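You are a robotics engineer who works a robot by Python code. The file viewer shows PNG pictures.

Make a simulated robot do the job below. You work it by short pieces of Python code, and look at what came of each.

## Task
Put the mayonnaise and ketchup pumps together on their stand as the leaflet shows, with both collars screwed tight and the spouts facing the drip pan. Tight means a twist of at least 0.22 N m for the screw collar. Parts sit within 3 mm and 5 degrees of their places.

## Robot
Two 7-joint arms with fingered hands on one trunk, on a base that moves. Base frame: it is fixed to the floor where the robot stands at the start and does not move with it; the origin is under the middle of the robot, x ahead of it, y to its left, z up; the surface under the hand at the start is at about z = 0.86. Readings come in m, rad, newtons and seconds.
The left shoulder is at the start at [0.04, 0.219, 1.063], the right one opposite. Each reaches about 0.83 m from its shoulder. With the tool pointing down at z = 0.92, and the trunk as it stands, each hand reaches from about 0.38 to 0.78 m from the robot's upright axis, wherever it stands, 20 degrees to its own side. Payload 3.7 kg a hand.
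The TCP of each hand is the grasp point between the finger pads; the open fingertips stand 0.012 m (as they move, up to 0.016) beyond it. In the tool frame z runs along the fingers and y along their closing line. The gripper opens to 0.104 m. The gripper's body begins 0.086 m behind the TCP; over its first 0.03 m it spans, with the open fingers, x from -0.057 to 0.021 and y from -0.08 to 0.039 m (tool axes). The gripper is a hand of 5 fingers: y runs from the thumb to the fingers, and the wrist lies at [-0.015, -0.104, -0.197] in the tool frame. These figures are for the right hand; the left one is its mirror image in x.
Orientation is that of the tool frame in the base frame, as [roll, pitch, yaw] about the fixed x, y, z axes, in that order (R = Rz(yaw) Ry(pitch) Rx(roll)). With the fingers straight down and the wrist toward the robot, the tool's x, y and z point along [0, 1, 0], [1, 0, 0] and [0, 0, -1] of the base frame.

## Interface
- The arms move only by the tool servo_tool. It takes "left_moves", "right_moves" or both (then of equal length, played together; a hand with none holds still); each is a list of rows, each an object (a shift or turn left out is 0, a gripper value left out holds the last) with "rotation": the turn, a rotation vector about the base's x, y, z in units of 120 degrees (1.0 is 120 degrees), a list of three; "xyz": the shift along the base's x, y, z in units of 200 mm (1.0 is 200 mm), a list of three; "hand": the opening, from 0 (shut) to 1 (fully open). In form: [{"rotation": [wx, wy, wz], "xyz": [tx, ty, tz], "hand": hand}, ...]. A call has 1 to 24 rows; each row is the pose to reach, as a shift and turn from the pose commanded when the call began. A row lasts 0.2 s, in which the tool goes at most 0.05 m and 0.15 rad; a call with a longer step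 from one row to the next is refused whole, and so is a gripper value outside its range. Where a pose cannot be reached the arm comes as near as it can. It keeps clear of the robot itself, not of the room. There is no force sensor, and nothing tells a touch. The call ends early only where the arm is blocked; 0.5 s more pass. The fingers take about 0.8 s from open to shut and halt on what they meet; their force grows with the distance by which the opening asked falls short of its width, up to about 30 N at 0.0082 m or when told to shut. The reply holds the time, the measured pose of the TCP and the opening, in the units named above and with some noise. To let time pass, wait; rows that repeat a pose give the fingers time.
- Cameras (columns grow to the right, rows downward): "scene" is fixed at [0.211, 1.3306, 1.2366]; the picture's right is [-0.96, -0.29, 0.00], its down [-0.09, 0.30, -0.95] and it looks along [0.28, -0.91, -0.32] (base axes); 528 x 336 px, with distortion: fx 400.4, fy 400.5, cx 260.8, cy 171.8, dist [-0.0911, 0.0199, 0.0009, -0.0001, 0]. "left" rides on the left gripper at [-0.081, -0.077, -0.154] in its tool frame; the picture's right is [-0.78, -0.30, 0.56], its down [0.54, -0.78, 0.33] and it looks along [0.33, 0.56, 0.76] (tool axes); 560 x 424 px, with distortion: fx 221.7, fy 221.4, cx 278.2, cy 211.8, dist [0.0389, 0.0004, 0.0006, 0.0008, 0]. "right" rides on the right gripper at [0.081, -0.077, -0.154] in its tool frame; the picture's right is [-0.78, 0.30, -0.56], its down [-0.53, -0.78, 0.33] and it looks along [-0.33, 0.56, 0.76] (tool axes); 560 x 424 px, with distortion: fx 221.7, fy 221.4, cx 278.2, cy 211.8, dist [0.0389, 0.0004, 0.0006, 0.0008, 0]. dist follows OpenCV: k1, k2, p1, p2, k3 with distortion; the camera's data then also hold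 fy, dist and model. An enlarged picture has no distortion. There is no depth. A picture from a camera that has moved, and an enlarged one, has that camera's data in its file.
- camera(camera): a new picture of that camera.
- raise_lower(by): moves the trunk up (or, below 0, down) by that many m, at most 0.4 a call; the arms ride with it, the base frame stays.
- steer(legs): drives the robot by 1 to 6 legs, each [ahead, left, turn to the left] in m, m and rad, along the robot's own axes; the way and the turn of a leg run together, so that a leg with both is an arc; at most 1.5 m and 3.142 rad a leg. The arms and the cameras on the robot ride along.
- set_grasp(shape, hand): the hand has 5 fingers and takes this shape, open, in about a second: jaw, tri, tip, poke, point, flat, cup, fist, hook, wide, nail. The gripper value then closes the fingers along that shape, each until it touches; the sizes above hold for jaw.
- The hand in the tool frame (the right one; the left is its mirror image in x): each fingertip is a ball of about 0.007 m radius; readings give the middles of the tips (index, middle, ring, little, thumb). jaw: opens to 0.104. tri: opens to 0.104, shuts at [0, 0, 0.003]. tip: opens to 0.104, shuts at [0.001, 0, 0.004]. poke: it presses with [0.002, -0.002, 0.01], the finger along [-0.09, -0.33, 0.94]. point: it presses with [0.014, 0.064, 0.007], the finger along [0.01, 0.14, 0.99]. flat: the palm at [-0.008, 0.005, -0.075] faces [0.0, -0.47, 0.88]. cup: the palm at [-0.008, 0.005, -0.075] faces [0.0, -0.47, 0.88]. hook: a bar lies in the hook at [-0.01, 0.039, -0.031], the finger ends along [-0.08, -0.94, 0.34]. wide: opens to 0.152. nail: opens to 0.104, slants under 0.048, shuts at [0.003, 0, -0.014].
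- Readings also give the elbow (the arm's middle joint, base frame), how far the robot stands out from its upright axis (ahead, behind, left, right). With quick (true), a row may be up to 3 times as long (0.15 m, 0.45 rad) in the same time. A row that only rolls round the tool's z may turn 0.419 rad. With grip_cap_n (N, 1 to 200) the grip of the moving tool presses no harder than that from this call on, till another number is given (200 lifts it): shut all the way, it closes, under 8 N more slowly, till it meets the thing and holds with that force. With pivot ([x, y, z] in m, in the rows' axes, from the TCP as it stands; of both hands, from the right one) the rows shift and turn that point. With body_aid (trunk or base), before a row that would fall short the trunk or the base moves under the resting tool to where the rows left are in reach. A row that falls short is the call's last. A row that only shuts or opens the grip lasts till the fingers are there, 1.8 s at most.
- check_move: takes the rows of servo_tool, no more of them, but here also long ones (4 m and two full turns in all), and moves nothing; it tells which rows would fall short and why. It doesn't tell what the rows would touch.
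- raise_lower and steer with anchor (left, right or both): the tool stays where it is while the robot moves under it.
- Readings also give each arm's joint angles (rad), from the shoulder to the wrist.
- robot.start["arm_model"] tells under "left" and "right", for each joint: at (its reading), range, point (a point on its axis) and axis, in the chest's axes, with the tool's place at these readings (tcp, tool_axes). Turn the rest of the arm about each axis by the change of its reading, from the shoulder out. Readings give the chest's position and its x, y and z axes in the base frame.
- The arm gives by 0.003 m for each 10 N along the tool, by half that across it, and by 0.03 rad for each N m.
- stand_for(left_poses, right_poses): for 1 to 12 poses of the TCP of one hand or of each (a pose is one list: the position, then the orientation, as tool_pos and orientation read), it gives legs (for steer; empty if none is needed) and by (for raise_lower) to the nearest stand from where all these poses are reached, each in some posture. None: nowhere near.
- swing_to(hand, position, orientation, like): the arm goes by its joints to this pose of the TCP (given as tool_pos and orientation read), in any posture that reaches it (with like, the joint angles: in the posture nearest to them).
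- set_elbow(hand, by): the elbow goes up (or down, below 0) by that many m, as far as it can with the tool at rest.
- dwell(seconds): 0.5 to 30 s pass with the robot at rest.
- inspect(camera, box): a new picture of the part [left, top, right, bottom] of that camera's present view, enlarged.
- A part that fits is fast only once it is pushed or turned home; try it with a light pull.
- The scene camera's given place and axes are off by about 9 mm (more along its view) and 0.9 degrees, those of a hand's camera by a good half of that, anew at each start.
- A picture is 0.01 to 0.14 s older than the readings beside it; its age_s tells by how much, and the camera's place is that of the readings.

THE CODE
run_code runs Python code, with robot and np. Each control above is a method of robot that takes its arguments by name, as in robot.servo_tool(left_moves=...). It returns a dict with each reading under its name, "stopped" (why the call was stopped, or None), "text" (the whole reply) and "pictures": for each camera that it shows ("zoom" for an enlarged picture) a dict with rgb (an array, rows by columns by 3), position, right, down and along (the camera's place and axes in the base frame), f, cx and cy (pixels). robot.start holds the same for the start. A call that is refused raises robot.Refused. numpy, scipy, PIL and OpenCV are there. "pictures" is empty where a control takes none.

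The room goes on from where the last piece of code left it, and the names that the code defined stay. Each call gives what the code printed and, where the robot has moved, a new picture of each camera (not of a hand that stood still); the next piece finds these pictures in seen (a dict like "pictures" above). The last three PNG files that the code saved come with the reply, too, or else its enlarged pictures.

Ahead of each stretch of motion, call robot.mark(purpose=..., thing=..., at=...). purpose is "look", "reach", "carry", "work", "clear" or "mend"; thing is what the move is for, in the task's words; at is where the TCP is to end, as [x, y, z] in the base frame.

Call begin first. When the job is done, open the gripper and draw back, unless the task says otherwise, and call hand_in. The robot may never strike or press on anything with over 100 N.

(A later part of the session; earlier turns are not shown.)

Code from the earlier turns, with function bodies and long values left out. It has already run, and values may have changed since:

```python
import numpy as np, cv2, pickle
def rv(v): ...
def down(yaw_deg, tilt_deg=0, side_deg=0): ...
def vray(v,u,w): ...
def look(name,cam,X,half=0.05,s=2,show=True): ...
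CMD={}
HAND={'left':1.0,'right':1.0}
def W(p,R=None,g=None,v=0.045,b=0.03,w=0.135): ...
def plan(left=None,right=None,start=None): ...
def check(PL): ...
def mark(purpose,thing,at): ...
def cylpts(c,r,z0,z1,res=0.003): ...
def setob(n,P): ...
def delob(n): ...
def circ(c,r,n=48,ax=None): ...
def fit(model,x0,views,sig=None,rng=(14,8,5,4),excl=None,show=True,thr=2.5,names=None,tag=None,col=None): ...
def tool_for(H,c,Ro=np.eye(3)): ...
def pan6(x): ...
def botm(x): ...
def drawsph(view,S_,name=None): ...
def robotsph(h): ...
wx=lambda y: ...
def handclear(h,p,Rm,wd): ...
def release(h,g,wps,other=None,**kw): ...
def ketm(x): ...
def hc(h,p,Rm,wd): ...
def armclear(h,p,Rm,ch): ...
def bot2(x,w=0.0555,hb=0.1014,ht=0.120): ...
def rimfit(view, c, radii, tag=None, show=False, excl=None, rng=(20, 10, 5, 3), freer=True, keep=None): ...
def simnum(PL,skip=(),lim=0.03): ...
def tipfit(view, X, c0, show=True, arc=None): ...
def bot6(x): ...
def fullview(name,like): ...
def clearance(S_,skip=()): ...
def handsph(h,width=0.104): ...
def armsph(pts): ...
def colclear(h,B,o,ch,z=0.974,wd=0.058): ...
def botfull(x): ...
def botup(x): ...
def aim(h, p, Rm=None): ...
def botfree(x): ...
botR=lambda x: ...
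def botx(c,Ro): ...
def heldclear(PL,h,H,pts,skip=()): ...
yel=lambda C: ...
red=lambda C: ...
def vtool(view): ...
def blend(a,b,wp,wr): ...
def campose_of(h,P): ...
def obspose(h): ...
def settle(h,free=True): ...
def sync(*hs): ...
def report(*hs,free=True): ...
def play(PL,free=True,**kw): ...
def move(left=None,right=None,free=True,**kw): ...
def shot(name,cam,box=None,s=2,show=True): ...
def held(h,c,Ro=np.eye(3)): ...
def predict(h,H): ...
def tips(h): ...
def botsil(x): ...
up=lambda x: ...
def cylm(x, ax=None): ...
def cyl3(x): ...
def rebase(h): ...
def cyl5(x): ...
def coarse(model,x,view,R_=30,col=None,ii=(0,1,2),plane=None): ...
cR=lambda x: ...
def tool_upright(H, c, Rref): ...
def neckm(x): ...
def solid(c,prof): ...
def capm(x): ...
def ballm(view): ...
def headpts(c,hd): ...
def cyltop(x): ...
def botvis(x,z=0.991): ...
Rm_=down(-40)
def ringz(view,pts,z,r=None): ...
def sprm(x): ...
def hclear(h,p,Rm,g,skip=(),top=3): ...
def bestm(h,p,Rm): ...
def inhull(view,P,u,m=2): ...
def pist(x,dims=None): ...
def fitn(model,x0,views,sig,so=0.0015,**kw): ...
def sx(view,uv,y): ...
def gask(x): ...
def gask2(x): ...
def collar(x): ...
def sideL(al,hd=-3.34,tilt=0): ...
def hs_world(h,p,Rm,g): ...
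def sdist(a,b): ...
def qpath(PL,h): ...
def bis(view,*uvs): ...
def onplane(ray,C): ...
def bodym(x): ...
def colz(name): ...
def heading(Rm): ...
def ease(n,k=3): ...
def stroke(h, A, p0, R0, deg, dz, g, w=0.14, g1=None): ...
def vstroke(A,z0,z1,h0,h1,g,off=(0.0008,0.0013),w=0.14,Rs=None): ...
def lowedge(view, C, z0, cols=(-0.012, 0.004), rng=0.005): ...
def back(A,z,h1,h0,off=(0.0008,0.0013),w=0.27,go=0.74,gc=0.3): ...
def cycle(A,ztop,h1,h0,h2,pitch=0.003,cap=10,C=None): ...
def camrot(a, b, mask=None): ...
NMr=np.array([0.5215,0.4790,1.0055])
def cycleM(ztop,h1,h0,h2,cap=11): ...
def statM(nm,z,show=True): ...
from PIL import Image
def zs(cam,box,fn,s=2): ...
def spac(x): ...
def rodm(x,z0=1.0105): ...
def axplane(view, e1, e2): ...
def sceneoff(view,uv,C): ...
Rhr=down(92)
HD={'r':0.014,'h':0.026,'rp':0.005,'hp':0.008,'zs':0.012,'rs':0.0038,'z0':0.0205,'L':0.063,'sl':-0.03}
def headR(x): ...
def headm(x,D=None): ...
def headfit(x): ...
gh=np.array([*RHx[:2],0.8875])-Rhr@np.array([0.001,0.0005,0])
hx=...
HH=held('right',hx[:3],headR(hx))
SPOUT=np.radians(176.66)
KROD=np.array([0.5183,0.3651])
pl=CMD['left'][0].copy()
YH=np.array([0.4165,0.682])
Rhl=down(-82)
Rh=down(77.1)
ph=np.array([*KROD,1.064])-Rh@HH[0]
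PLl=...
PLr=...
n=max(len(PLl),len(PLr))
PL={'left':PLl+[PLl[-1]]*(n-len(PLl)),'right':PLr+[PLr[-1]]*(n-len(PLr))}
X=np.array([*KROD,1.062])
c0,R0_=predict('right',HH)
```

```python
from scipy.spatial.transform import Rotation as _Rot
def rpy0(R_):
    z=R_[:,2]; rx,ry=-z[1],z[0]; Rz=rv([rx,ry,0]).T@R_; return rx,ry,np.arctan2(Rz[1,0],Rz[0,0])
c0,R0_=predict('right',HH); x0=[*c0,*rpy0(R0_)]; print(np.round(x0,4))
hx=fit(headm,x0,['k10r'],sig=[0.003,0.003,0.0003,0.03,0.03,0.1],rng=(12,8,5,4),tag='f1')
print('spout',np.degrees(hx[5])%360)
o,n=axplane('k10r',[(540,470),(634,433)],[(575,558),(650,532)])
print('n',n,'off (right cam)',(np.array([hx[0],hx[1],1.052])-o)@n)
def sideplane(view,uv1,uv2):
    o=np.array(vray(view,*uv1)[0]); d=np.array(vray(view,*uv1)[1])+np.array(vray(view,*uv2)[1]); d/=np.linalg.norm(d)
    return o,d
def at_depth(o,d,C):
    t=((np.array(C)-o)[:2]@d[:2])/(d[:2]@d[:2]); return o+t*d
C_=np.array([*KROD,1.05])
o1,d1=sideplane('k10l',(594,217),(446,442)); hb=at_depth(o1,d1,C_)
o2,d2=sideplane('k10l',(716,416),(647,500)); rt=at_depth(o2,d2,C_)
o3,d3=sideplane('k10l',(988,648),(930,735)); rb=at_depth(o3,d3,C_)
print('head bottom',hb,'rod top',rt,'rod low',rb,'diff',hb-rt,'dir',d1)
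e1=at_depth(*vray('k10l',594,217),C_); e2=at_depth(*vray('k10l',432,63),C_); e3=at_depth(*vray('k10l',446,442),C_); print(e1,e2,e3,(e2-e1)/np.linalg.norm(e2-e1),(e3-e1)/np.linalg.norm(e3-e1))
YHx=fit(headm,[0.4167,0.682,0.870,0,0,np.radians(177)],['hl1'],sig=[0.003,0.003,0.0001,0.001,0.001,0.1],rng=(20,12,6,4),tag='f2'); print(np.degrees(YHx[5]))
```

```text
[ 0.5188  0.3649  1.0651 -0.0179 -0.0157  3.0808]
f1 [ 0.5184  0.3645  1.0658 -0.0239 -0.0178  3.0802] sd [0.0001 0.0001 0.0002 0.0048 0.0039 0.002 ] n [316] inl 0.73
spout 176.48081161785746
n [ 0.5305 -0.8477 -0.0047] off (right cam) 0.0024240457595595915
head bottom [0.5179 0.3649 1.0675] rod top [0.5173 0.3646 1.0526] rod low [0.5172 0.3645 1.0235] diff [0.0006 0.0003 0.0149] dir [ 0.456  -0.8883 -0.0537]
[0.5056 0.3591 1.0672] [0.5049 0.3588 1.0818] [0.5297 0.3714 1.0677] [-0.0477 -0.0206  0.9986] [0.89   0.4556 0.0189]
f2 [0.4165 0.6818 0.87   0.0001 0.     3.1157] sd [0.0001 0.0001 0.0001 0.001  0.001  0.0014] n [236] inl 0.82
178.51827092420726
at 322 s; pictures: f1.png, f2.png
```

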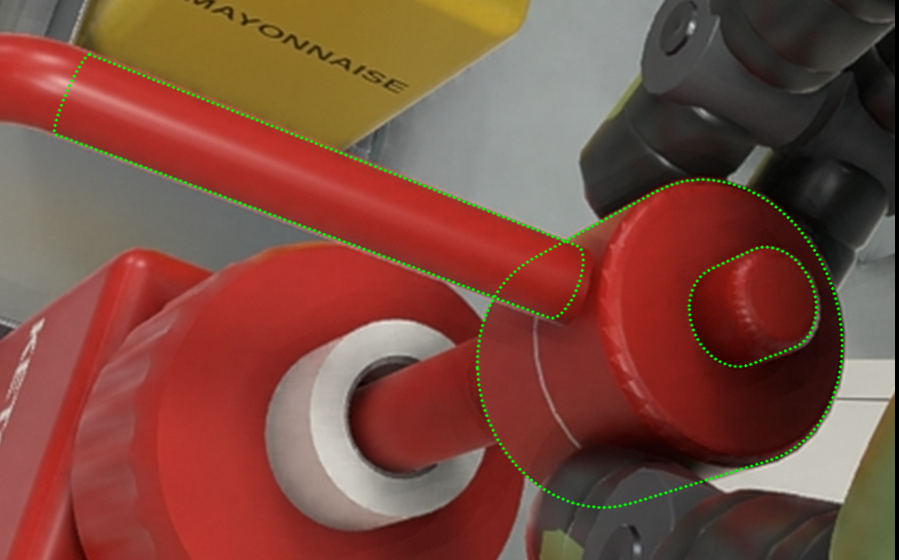

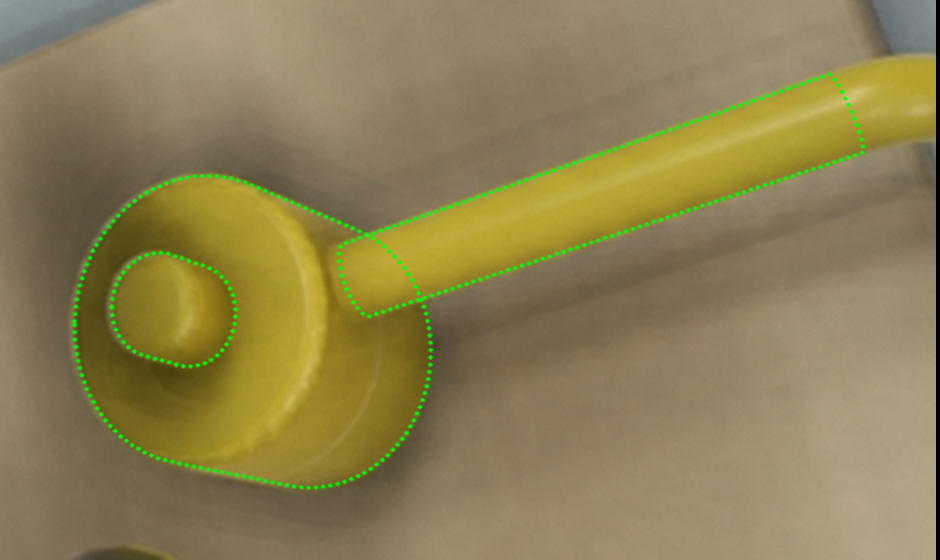

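```python
look('k10r2','right',np.array([*KROD,1.052]),half=0.035)
print('collar',ringz('k10r',[(335,520),(350,610),(420,700),(500,727),(600,690),(672,590),(400,395),(620,400)],1.0098))
a=fit(spac,[0.5173,0.3657,1.024,0,0],['k10r'],sig=[0.003,0.003,0.0001,0.005,0.005],rng=(20,12,6,4),show=False)
def headb(x): return headm(x)[:1]
hl=fit(headb,[*hb,-0.02,-0.02,3.08],['k10l'],sig=[0.002,0.002,0.002,0.03,0.03,0.001],rng=(12,8,5,4),tag='f1')
rl=fit(lambda x:rodm(x,1.026),[*rt,0,0],['k10l'],sig=[0.002,0.002,0.002,0.03,0.03],rng=(12,8,5,4),tag='f2')
u=np.array([0.89,0.456]); print('lat',(hl[:2]-rl[:2])@u,'tilt head',np.array([hl[4],-hl[3]])@u,'rod',np.array([rl[4],-rl[3]])@u)
```

```text
ring [0.5156 0.3654] r 0.0248 res mm [ 0.12 -0.01  0.28  0.3  -0.72  0.11 -0.45  0.36]
collar (array([0.5156, 0.3654, 1.0098]), np.float64(0.024793676645654694))
fit [ 0.5157  0.3665  1.024  -0.0003  0.002 ] sd [0.0001 0.     0.0001 0.0037 0.0037] n [200] inl 0.84
f1 [ 0.5174  0.3658  1.0676  0.0014 -0.0239  3.08  ] sd [0.0005 0.0009 0.     0.0032 0.0036 0.001 ] n [116] inl 0.74
f2 [0.5151 0.3686 1.0537 0.0313 0.0173] sd [0.0005 0.001  0.0001 0.0222 0.0119] n [118] inl 0.55
lat 0.0007110202896796902 tilt head -0.021951495213821937 rod 0.0010948730668955964
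at 322 s; pictures: k10r2.png, f1.png, f2.png
```

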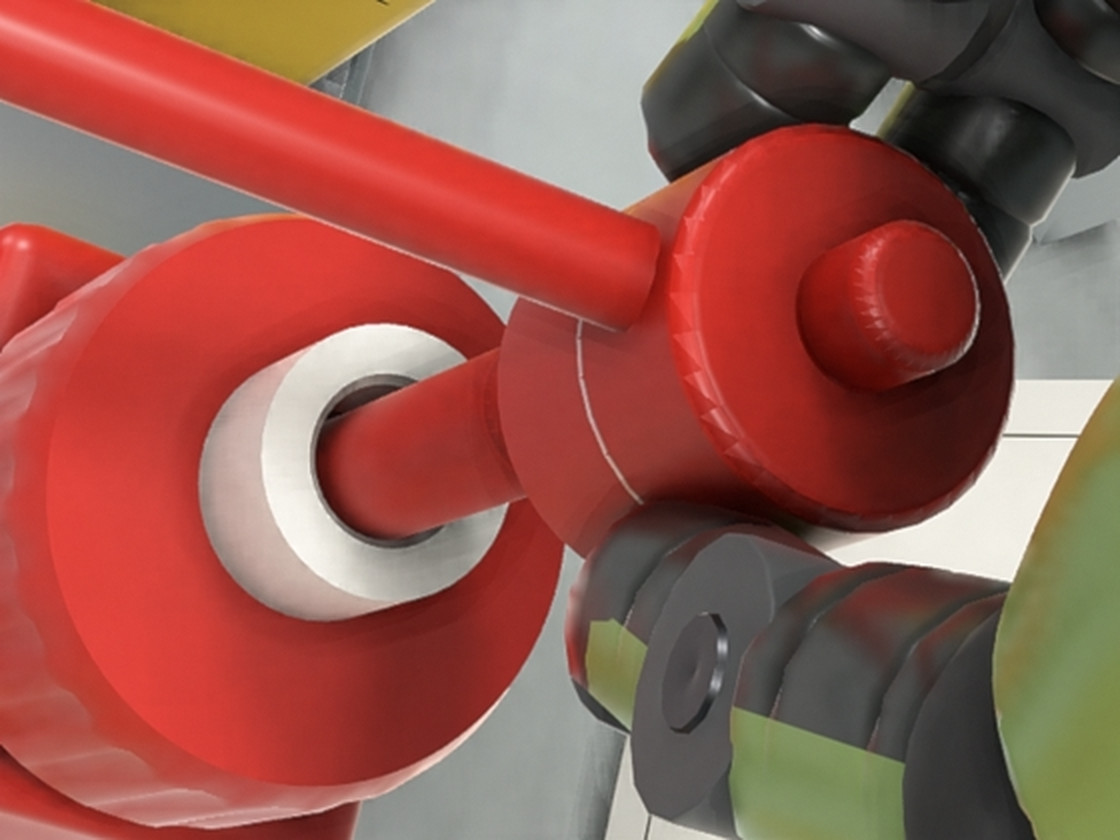

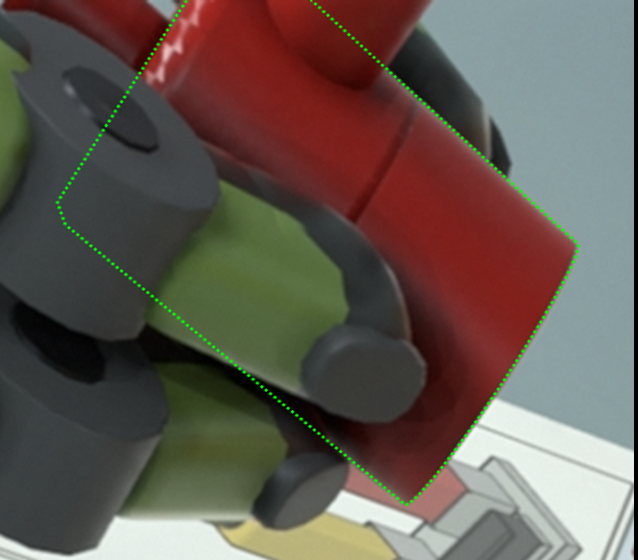

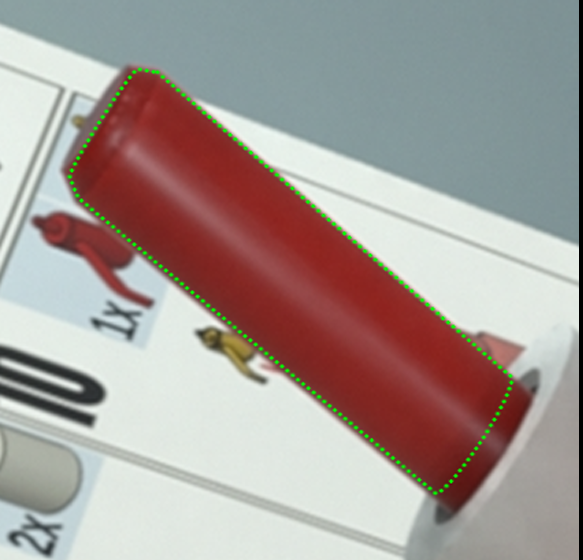

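```python
def headm2(x,D=None):
    D=HD; M=headm(x); Ro=headR(x); c=np.array(x[:3])
    return M+[('curve',(circ([0,0,0.012],D['r'])@Ro.T+c)[[i for i in range(48)]])] if False else M
h2=fit(headm,[0.4204,0.2262,0.870,0,0,3.2936],['hr2'],sig=[0.003,0.003,0.0003,0.03,0.03,0.1],rng=(12,8,5,4),show=False)
h3=fit(headm,hx,['k10r2'],sig=[0.003,0.003,0.0003,0.03,0.03,0.1],rng=(14,8,5,4),tag='f1')
o,n=axplane('k10r2',[(345,413),(497,349)],[(400,537),(526,497)])
print('n',n,'off',(np.array([h3[0],h3[1],1.052])-o)@n,(np.array([hx[0],hx[1],1.052])-o)@n)
for nm,x in (('stand',h2),('held',hx),('held2',h3)):
    ax=np.array([x[4],-x[3]]); print(nm,ax,ax@n[:2],ax@u)
```

```text
fit [ 0.4208  0.2268  0.8704 -0.015  -0.      3.2981] sd [0.0001 0.0001 0.0002 0.004  0.0041 0.0022] n [305] inl 0.81
f1 [ 0.518   0.3642  1.0668 -0.0201 -0.0256  3.0775] sd [0.0001 0.0001 0.0001 0.0026 0.0022 0.0012] n [419] inl 0.79
n [ 0.5291 -0.8485 -0.0048] off 0.002324834606715177 0.0022601269559869947
stand [-0.     0.015] -0.012690691424516004 0.006810872344216807
held [-0.0178  0.0239] -0.02966741480290933 -0.004930820211999706
held2 [-0.0256  0.0201] -0.030591436460849414 -0.013645975429602551
at 322 s; pictures: f1.png
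```

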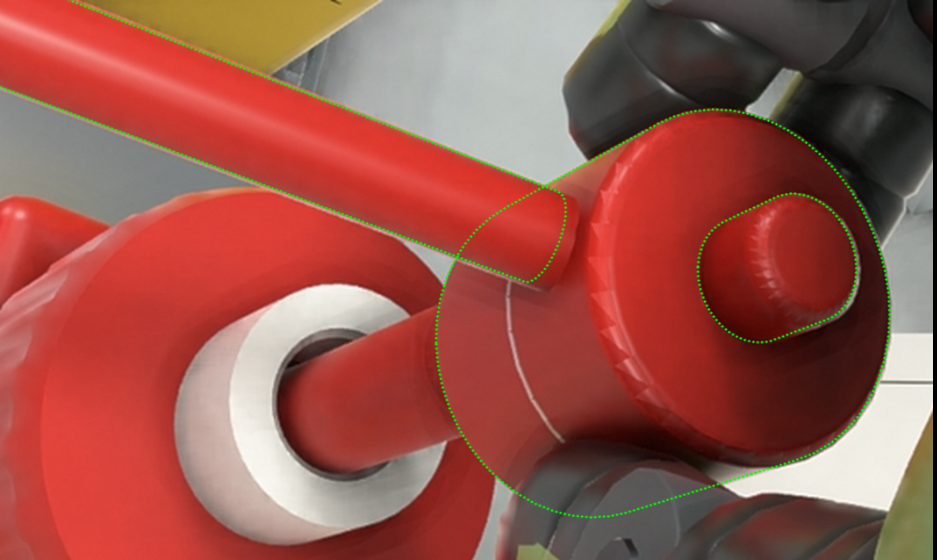

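```python
cb=np.array([0.5183,0.3644,1.0675])
HH=held('right',cb,rv([-0.0067,-0.027,0])@rv([0,0,3.079]))
KT=cb[:2]+np.array([-0.00160,0.00170])
p1,Rh=tool_for(HH,np.array([*KT,1.0556]),rv([0,0,SPOUT])); print(p1,heading(Rh),HH[0])
mark('carry','ketchup spout head',(p1-[0,0,0.0145]).tolist())
move(right=[W(p1,Rh,v=0.005)])
def kcheck(tag):
    look(tag+'r','right',np.array([*KROD,1.052]),half=0.035); look(tag+'l','left',np.array([*KROD,1.055]),half=0.04)
kcheck('k10b'); print(predict('right',HH),KT)
```

```text
[0.5179 0.3655 1.0704] 77.24185677106921 [0.0009 0.0002 0.0148]
right p [0.5177 0.3651 1.0706] err mm [-0.5 -1.   0.6] mrad [ 0.1 -4.4 -3.9] w 0.0191 q [ 1.63  0.57 -1.48  1.39  1.95 -1.14 -0.56]
(array([0.5166, 0.3657, 1.0558]), array([[-0.9981, -0.0612, -0.0034],
       [ 0.0612, -0.9981, -0.0001],
       [-0.0034, -0.0003,  1.    ]])) [0.5167 0.3661]
at 323 s; pictures: scene, right, k10br.png, k10bl.png
```

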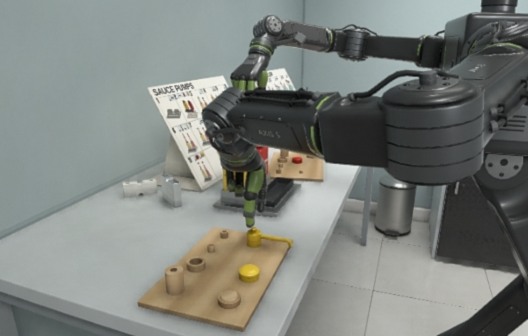

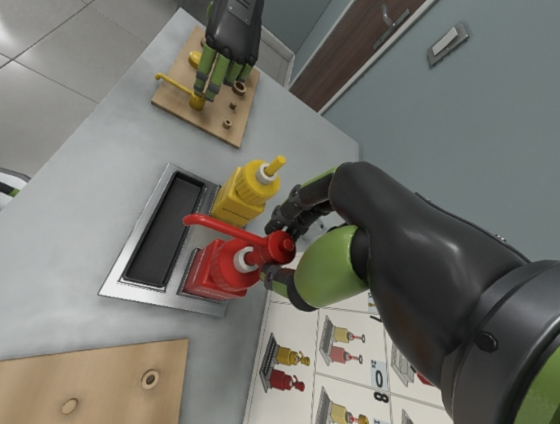

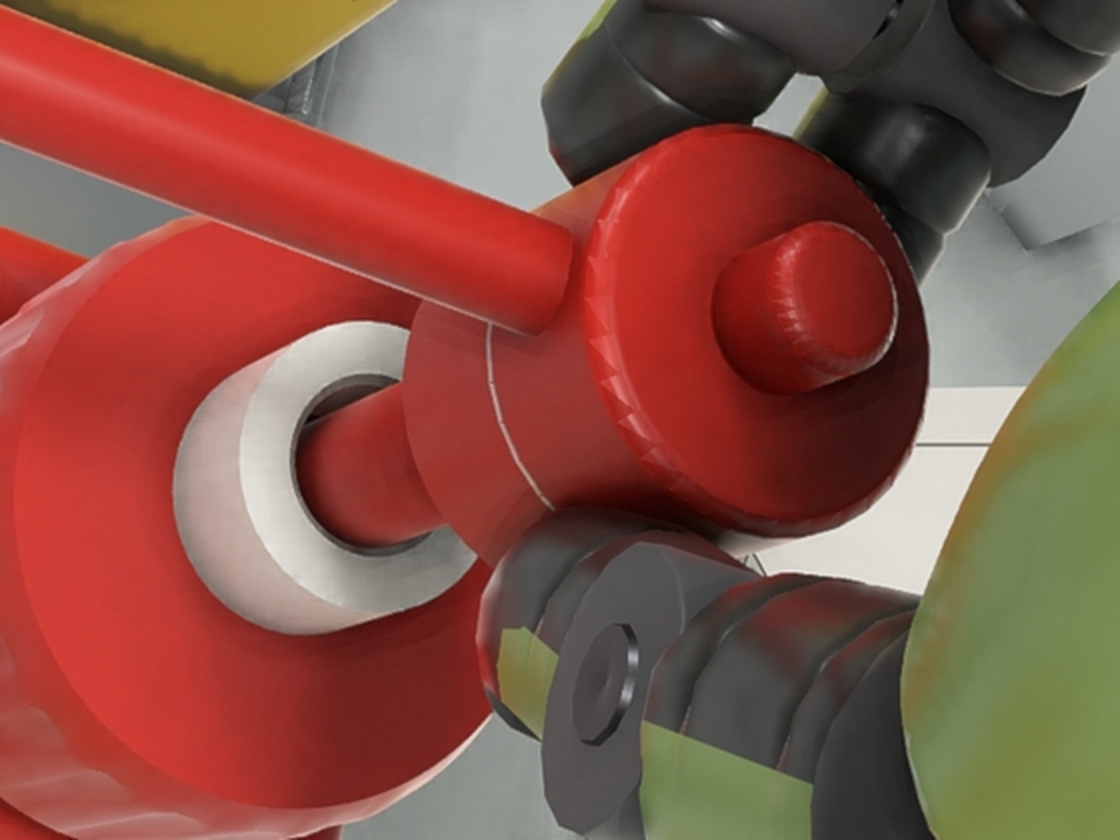

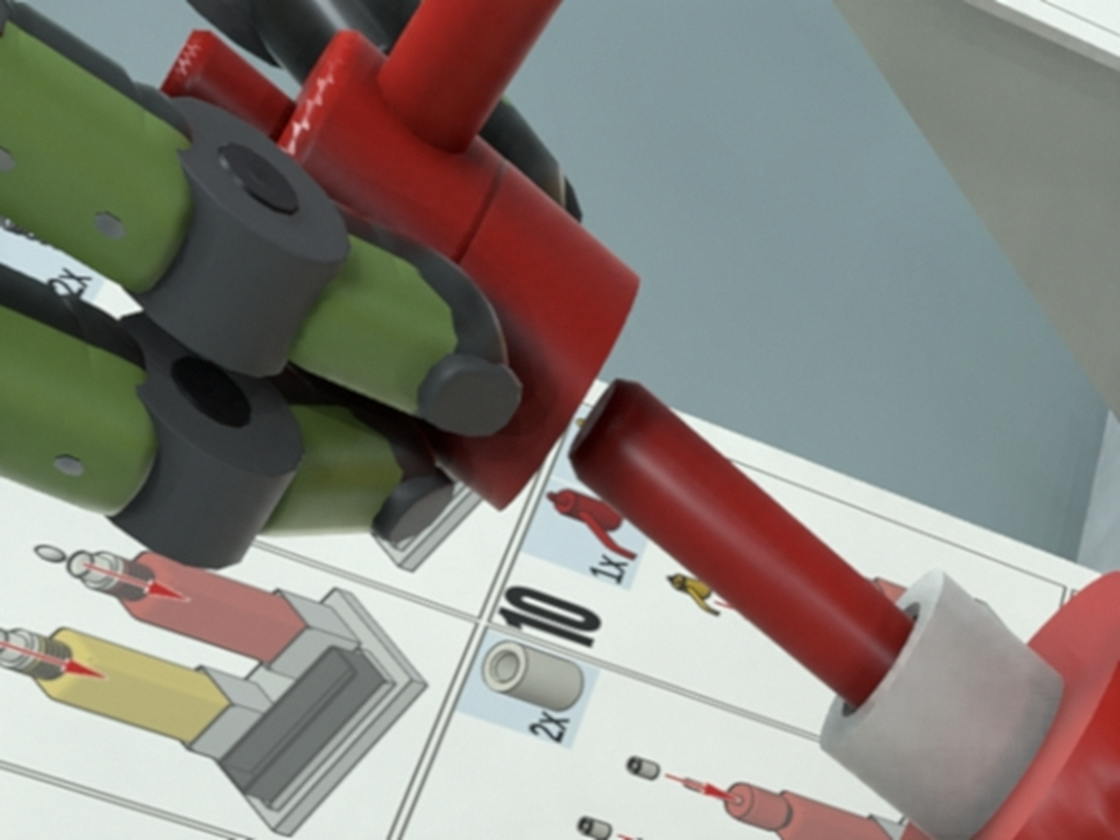

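```python
c0,R0_=predict('right',HH)
h3=fit(headm,[c0[0],c0[1],c0[2]-0.001,-0.012,0,3.08],['k10br'],sig=[0.003,0.003,0.0003,0.03,0.03,0.1],rng=(14,8,5,4),show=False)
o,n=axplane('k10br',[(320,420),(402,382)],[(385,545),(444,524)])
print('n',n,'off',(np.array([h3[0],h3[1],1.052])-o)@n)
o1,d1=sideplane('k10bl',(639,279),(501,508)); hb=at_depth(o1,d1,C_)
o2,d2=sideplane('k10bl',(638,384),(574,470)); rt=at_depth(o2,d2,C_)
o3,d3=sideplane('k10bl',(912,618),(852,708)); rb=at_depth(o3,d3,C_)
print(hb,rt,rb,'lat',(hb-rt)[:2]@u,'gap',hb[2]-1.0526)
e1=at_depth(*vray('k10bl',639,279),C_); e3=at_depth(*vray('k10bl',501,508),C_); print((e3-e1)/np.linalg.norm(e3-e1),np.linalg.norm(e3-e1))
print('rod dia',np.linalg.norm((at_depth(*vray('k10bl',912,618),C_)-at_depth(*vray('k10bl',852,708),C_))[:2]))
```

```text
fit [ 0.5165  0.3656  1.0558 -0.0161  0.0138  3.0897] sd [0.0001 0.0001 0.0001 0.0026 0.0023 0.0013] n [416] inl 0.63
n [ 0.5507 -0.8347  0.0017] off 0.0007156364939378865
[0.5168 0.3643 1.0565] [0.517  0.3644 1.0529] [0.5172 0.3645 1.024 ] lat -0.0001598440203277085 gap 0.003924354730171942
[ 0.8925  0.4508 -0.0145] 0.027275651942014385
rod dia 0.012059845577582702
at 323 s; pictures: none, as the robot has not moved
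```

```python
p2=p1+np.array([-0.0001,0.0006,0])
mark('work','ketchup spout head',(p2-[0,0,0.016]).tolist())
move(right=[W(p2-[0,0,0.003],Rh,v=0.003,b=0.0005),W(p2-[0,0,0.011],Rh,v=0.003)],free=False)
kcheck('k10c'); print(predict('right',HH)[0])
```

```text
right p [0.5183 0.3655 1.0619] err mm [ 0.5 -0.6  2.5] mrad [-0.7  1.6 -2.1] w 0.0196 q [ 1.61  0.56 -1.48  1.38  1.94 -1.14 -0.57]
[0.5171 0.3661 1.0471]
at 324 s; pictures: scene, right, k10cr.png, k10cl.png
```

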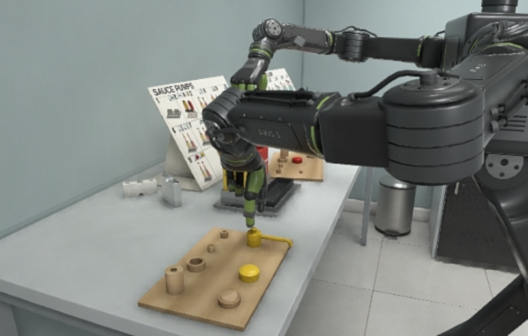

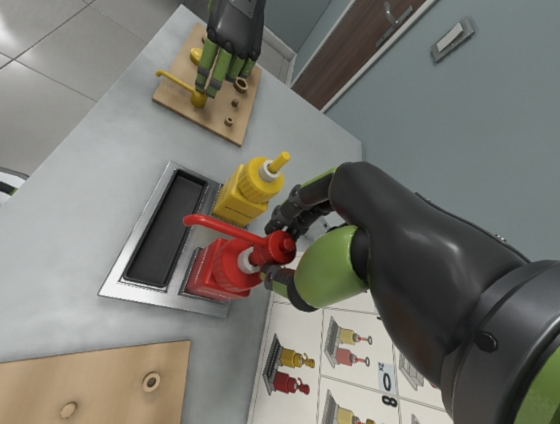

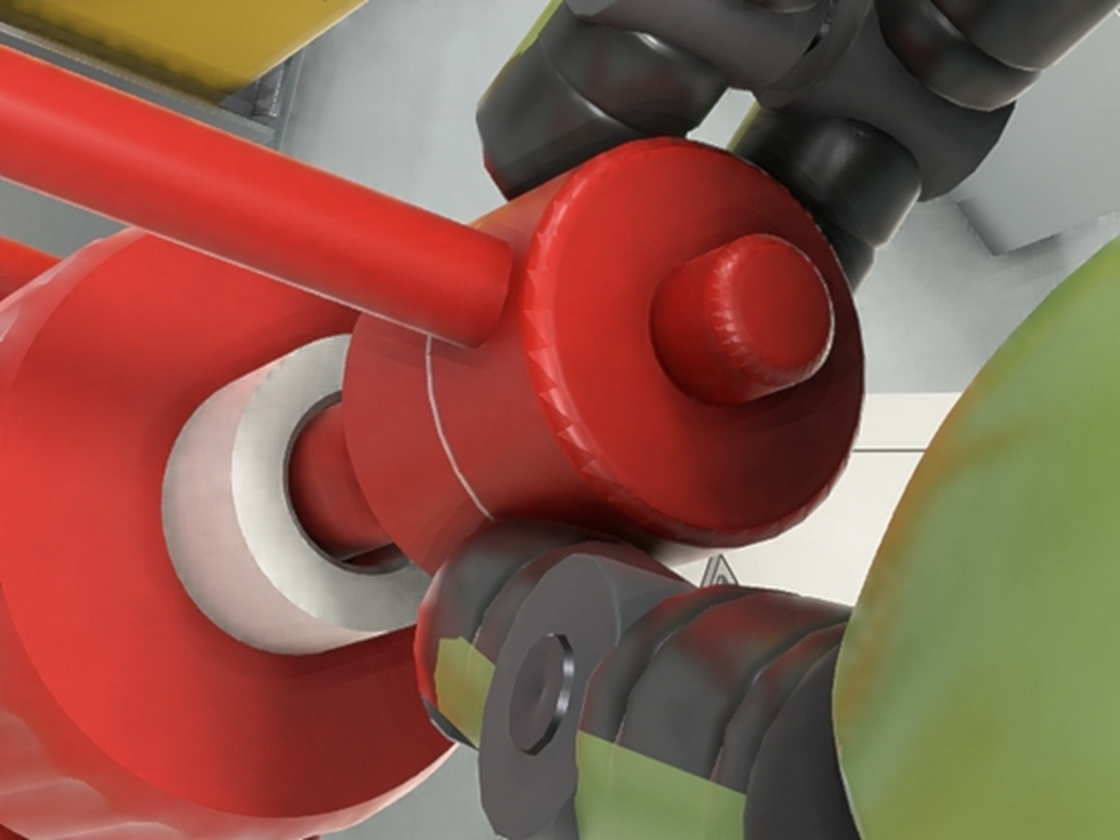

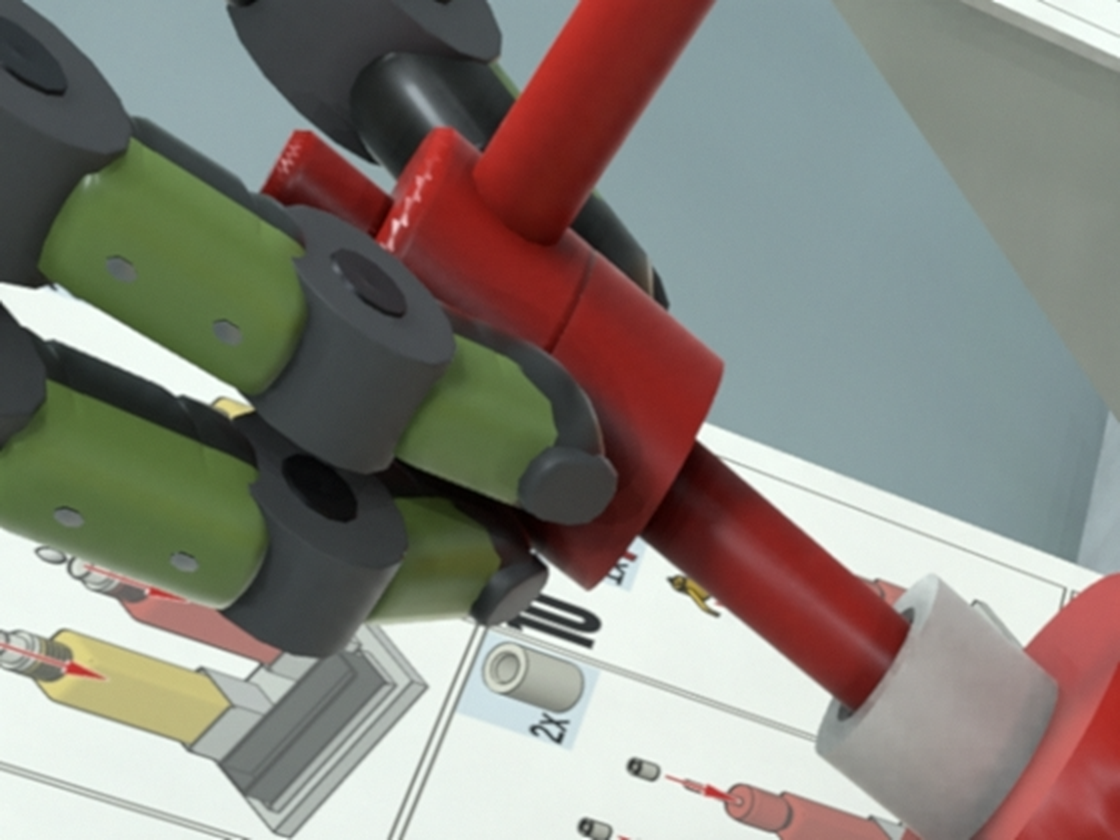

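```python
def kside(view,uv1,uv2):
    o1,d1=sideplane(view,uv1,uv2); return at_depth(o1,d1,C_)
print(kside('k10cl',(724,364),(590,590)))
move(right=[W(p2-[0,0,0.0195],Rh,v=0.003)],free=False)
kcheck('k10d'); print(predict('right',HH)[0])
```

```text
[0.5175 0.3647 1.0476]
right p [0.5179 0.3664 1.0579] err mm [0.1 0.3 7.1] mrad [ 2.5 -2.6 -4.5] w 0.0197 q [ 1.6   0.56 -1.48  1.38  1.94 -1.13 -0.57]
[0.5167 0.367  1.0432]
at 325 s; pictures: scene, right, k10dr.png, k10dl.png
```

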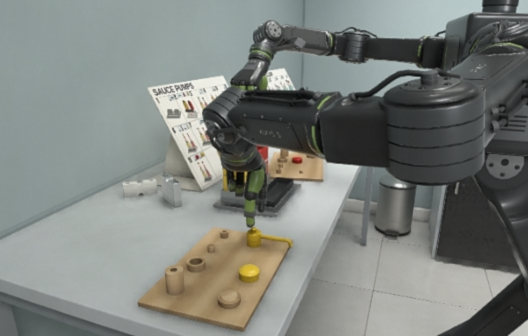

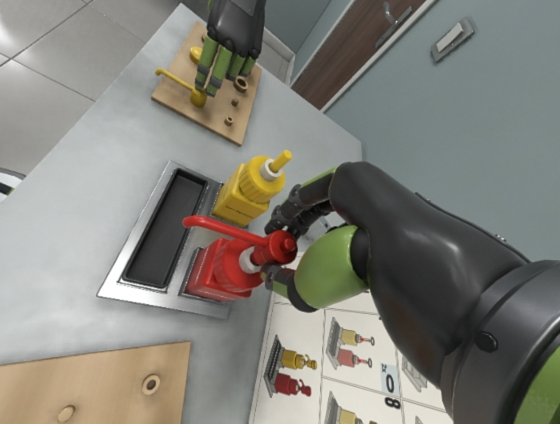

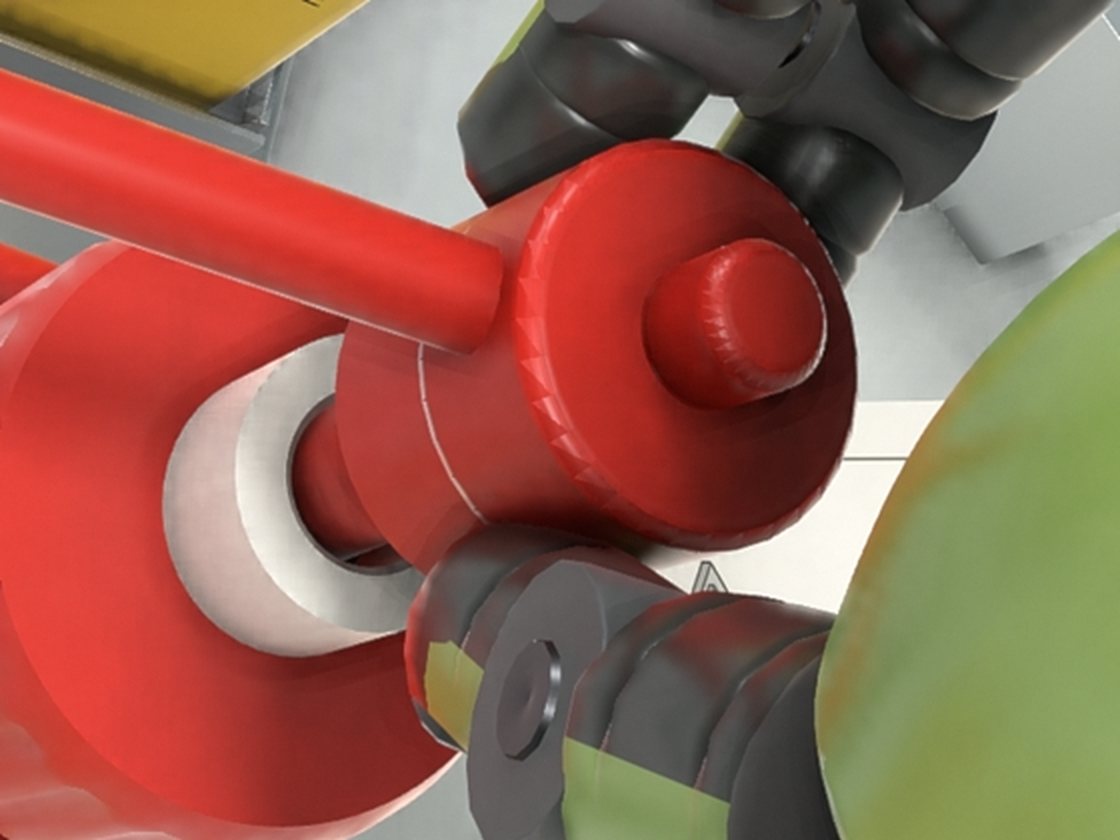

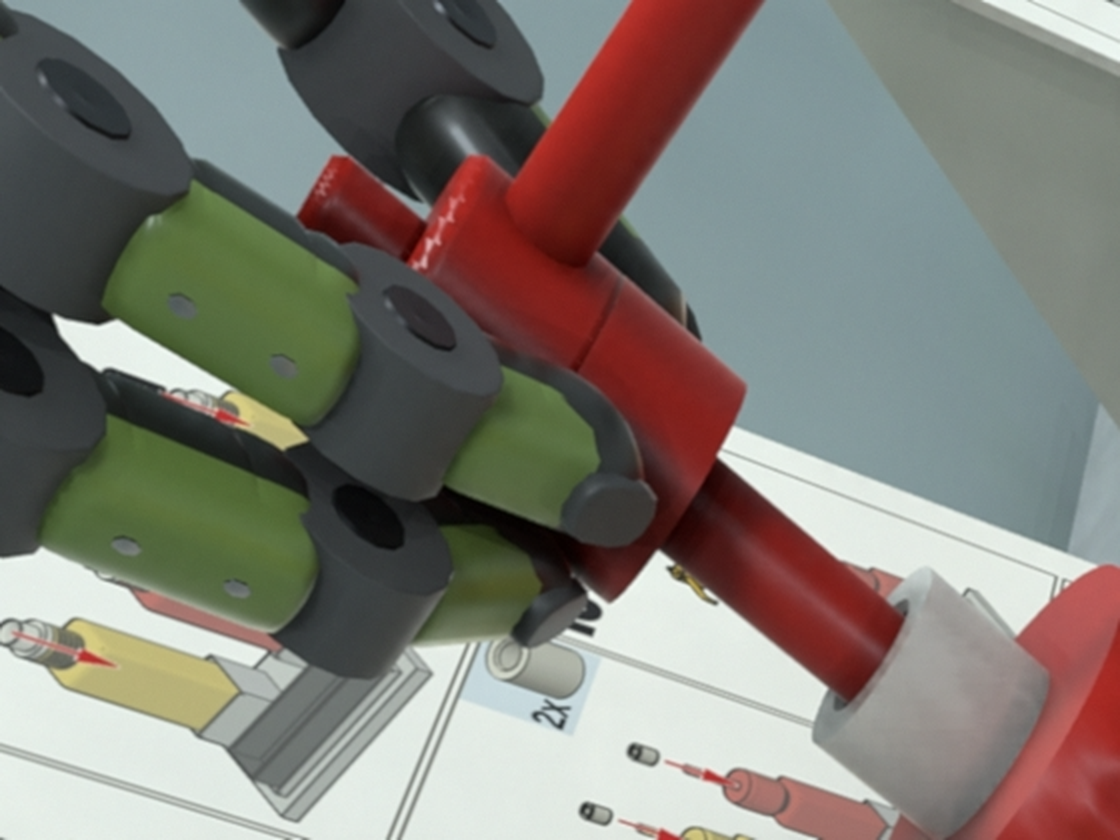

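```python
print(kside('k10dl',(746,388),(612,600)), kside('k10dl',(931,568),(813,738)), kside('k10bl',(941,569),(821,742)))
im=Image.open('/tmp/z2.png'); print(im.size)
im.crop((450,70,670,370)).resize((880,1200),Image.LANCZOS).save('/tmp/z3.png')
```

```text
[0.5183 0.3651 1.0448] [0.518  0.3649 1.024 ] [0.5167 0.3643 1.0245]
(1120, 840)
at 325 s; pictures: z3.png
```

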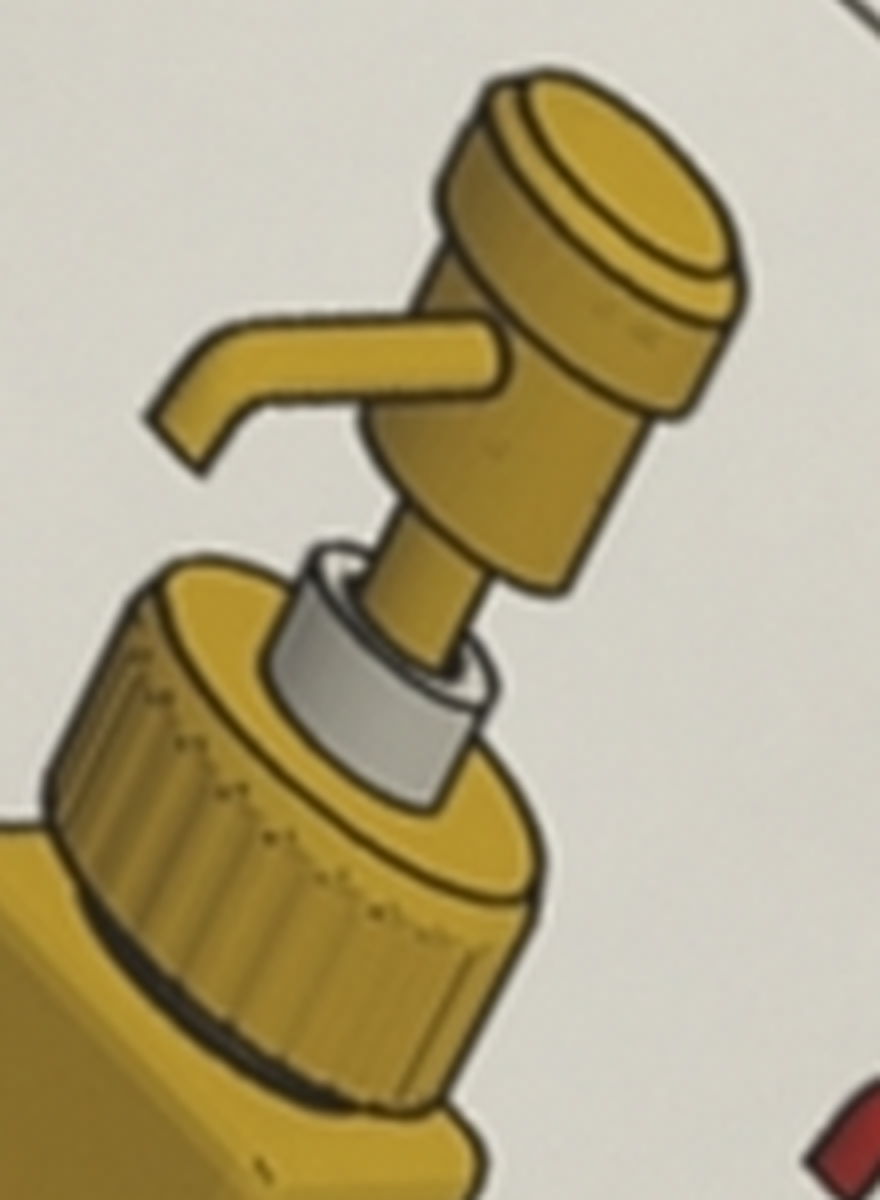

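```python
HAND['right']=0.0
play({'right':[(p2-[0,0,0.0195],Rh,0.0)]+[(p2-[0,0,z],Rh,0.0) for z in (0.021,0.0225,0.024)]},free=False,grip_cap_n=30)
kcheck('k10e'); print(predict('right',HH)[0])
```

```text
right p [0.5181 0.3661 1.054 ] err mm [ 0.3 -0.1  7.6] mrad [ 4.7 -3.5 -3.6] w 0.0168 q [ 1.59  0.56 -1.48  1.38  1.93 -1.12 -0.58]
[0.517  0.3667 1.0392]
at 326 s; pictures: scene, right, k10er.png, k10el.png
```

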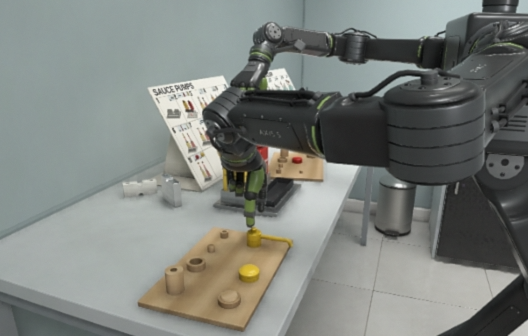

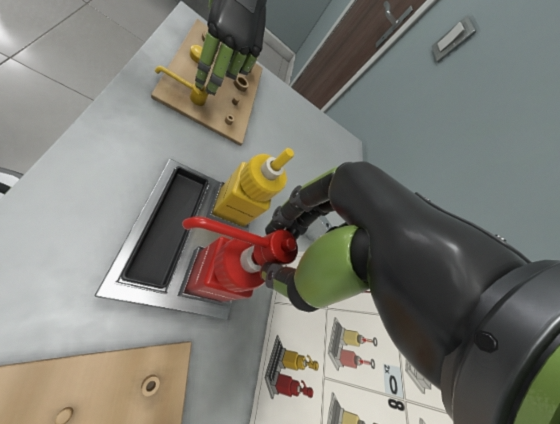

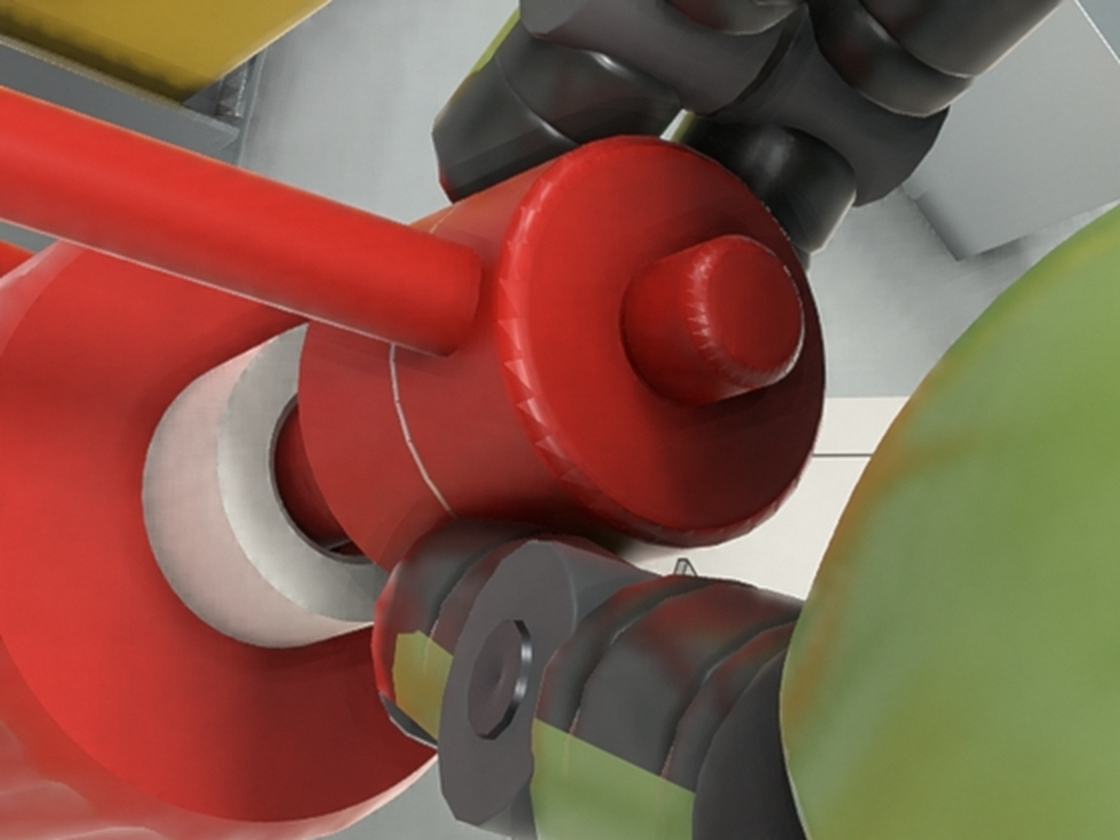

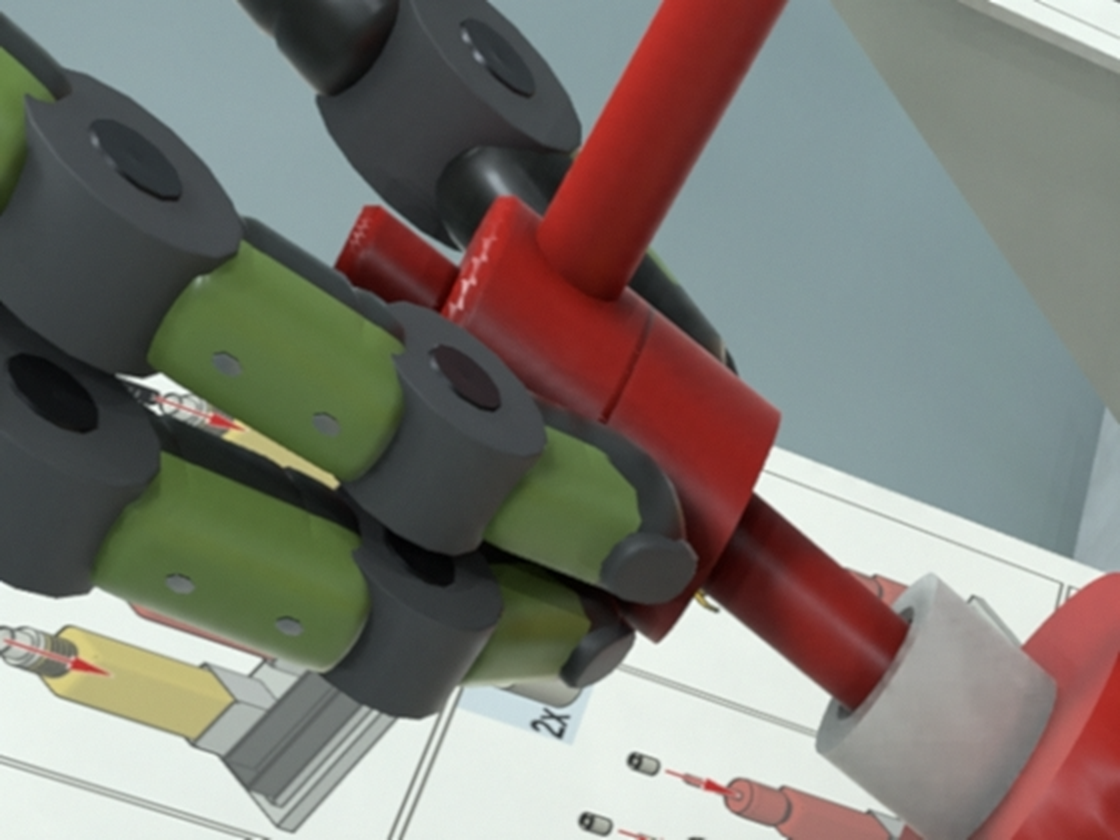

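```python
print(kside('k10el',(780,413),(657,643)), kside('k10el',(935,574),(817,746)))
play({'right':[(p2-[0,0,z],Rh,0.0) for z in (0.0255,0.027)]},free=False)
kcheck('k10f'); print(predict('right',HH)[0])
```

```text
[0.5179 0.3649 1.0411] [0.5178 0.3648 1.0241]
right p [0.5185 0.3661 1.0538] err mm [ 0.6 -0.  10.4] mrad [ 7.1 -5.9 -3.9] w 0.0172 q [ 1.59  0.56 -1.48  1.38  1.93 -1.12 -0.58]
[0.5173 0.3668 1.039 ]
at 327 s; pictures: scene, k10fr.png, k10fl.png
```

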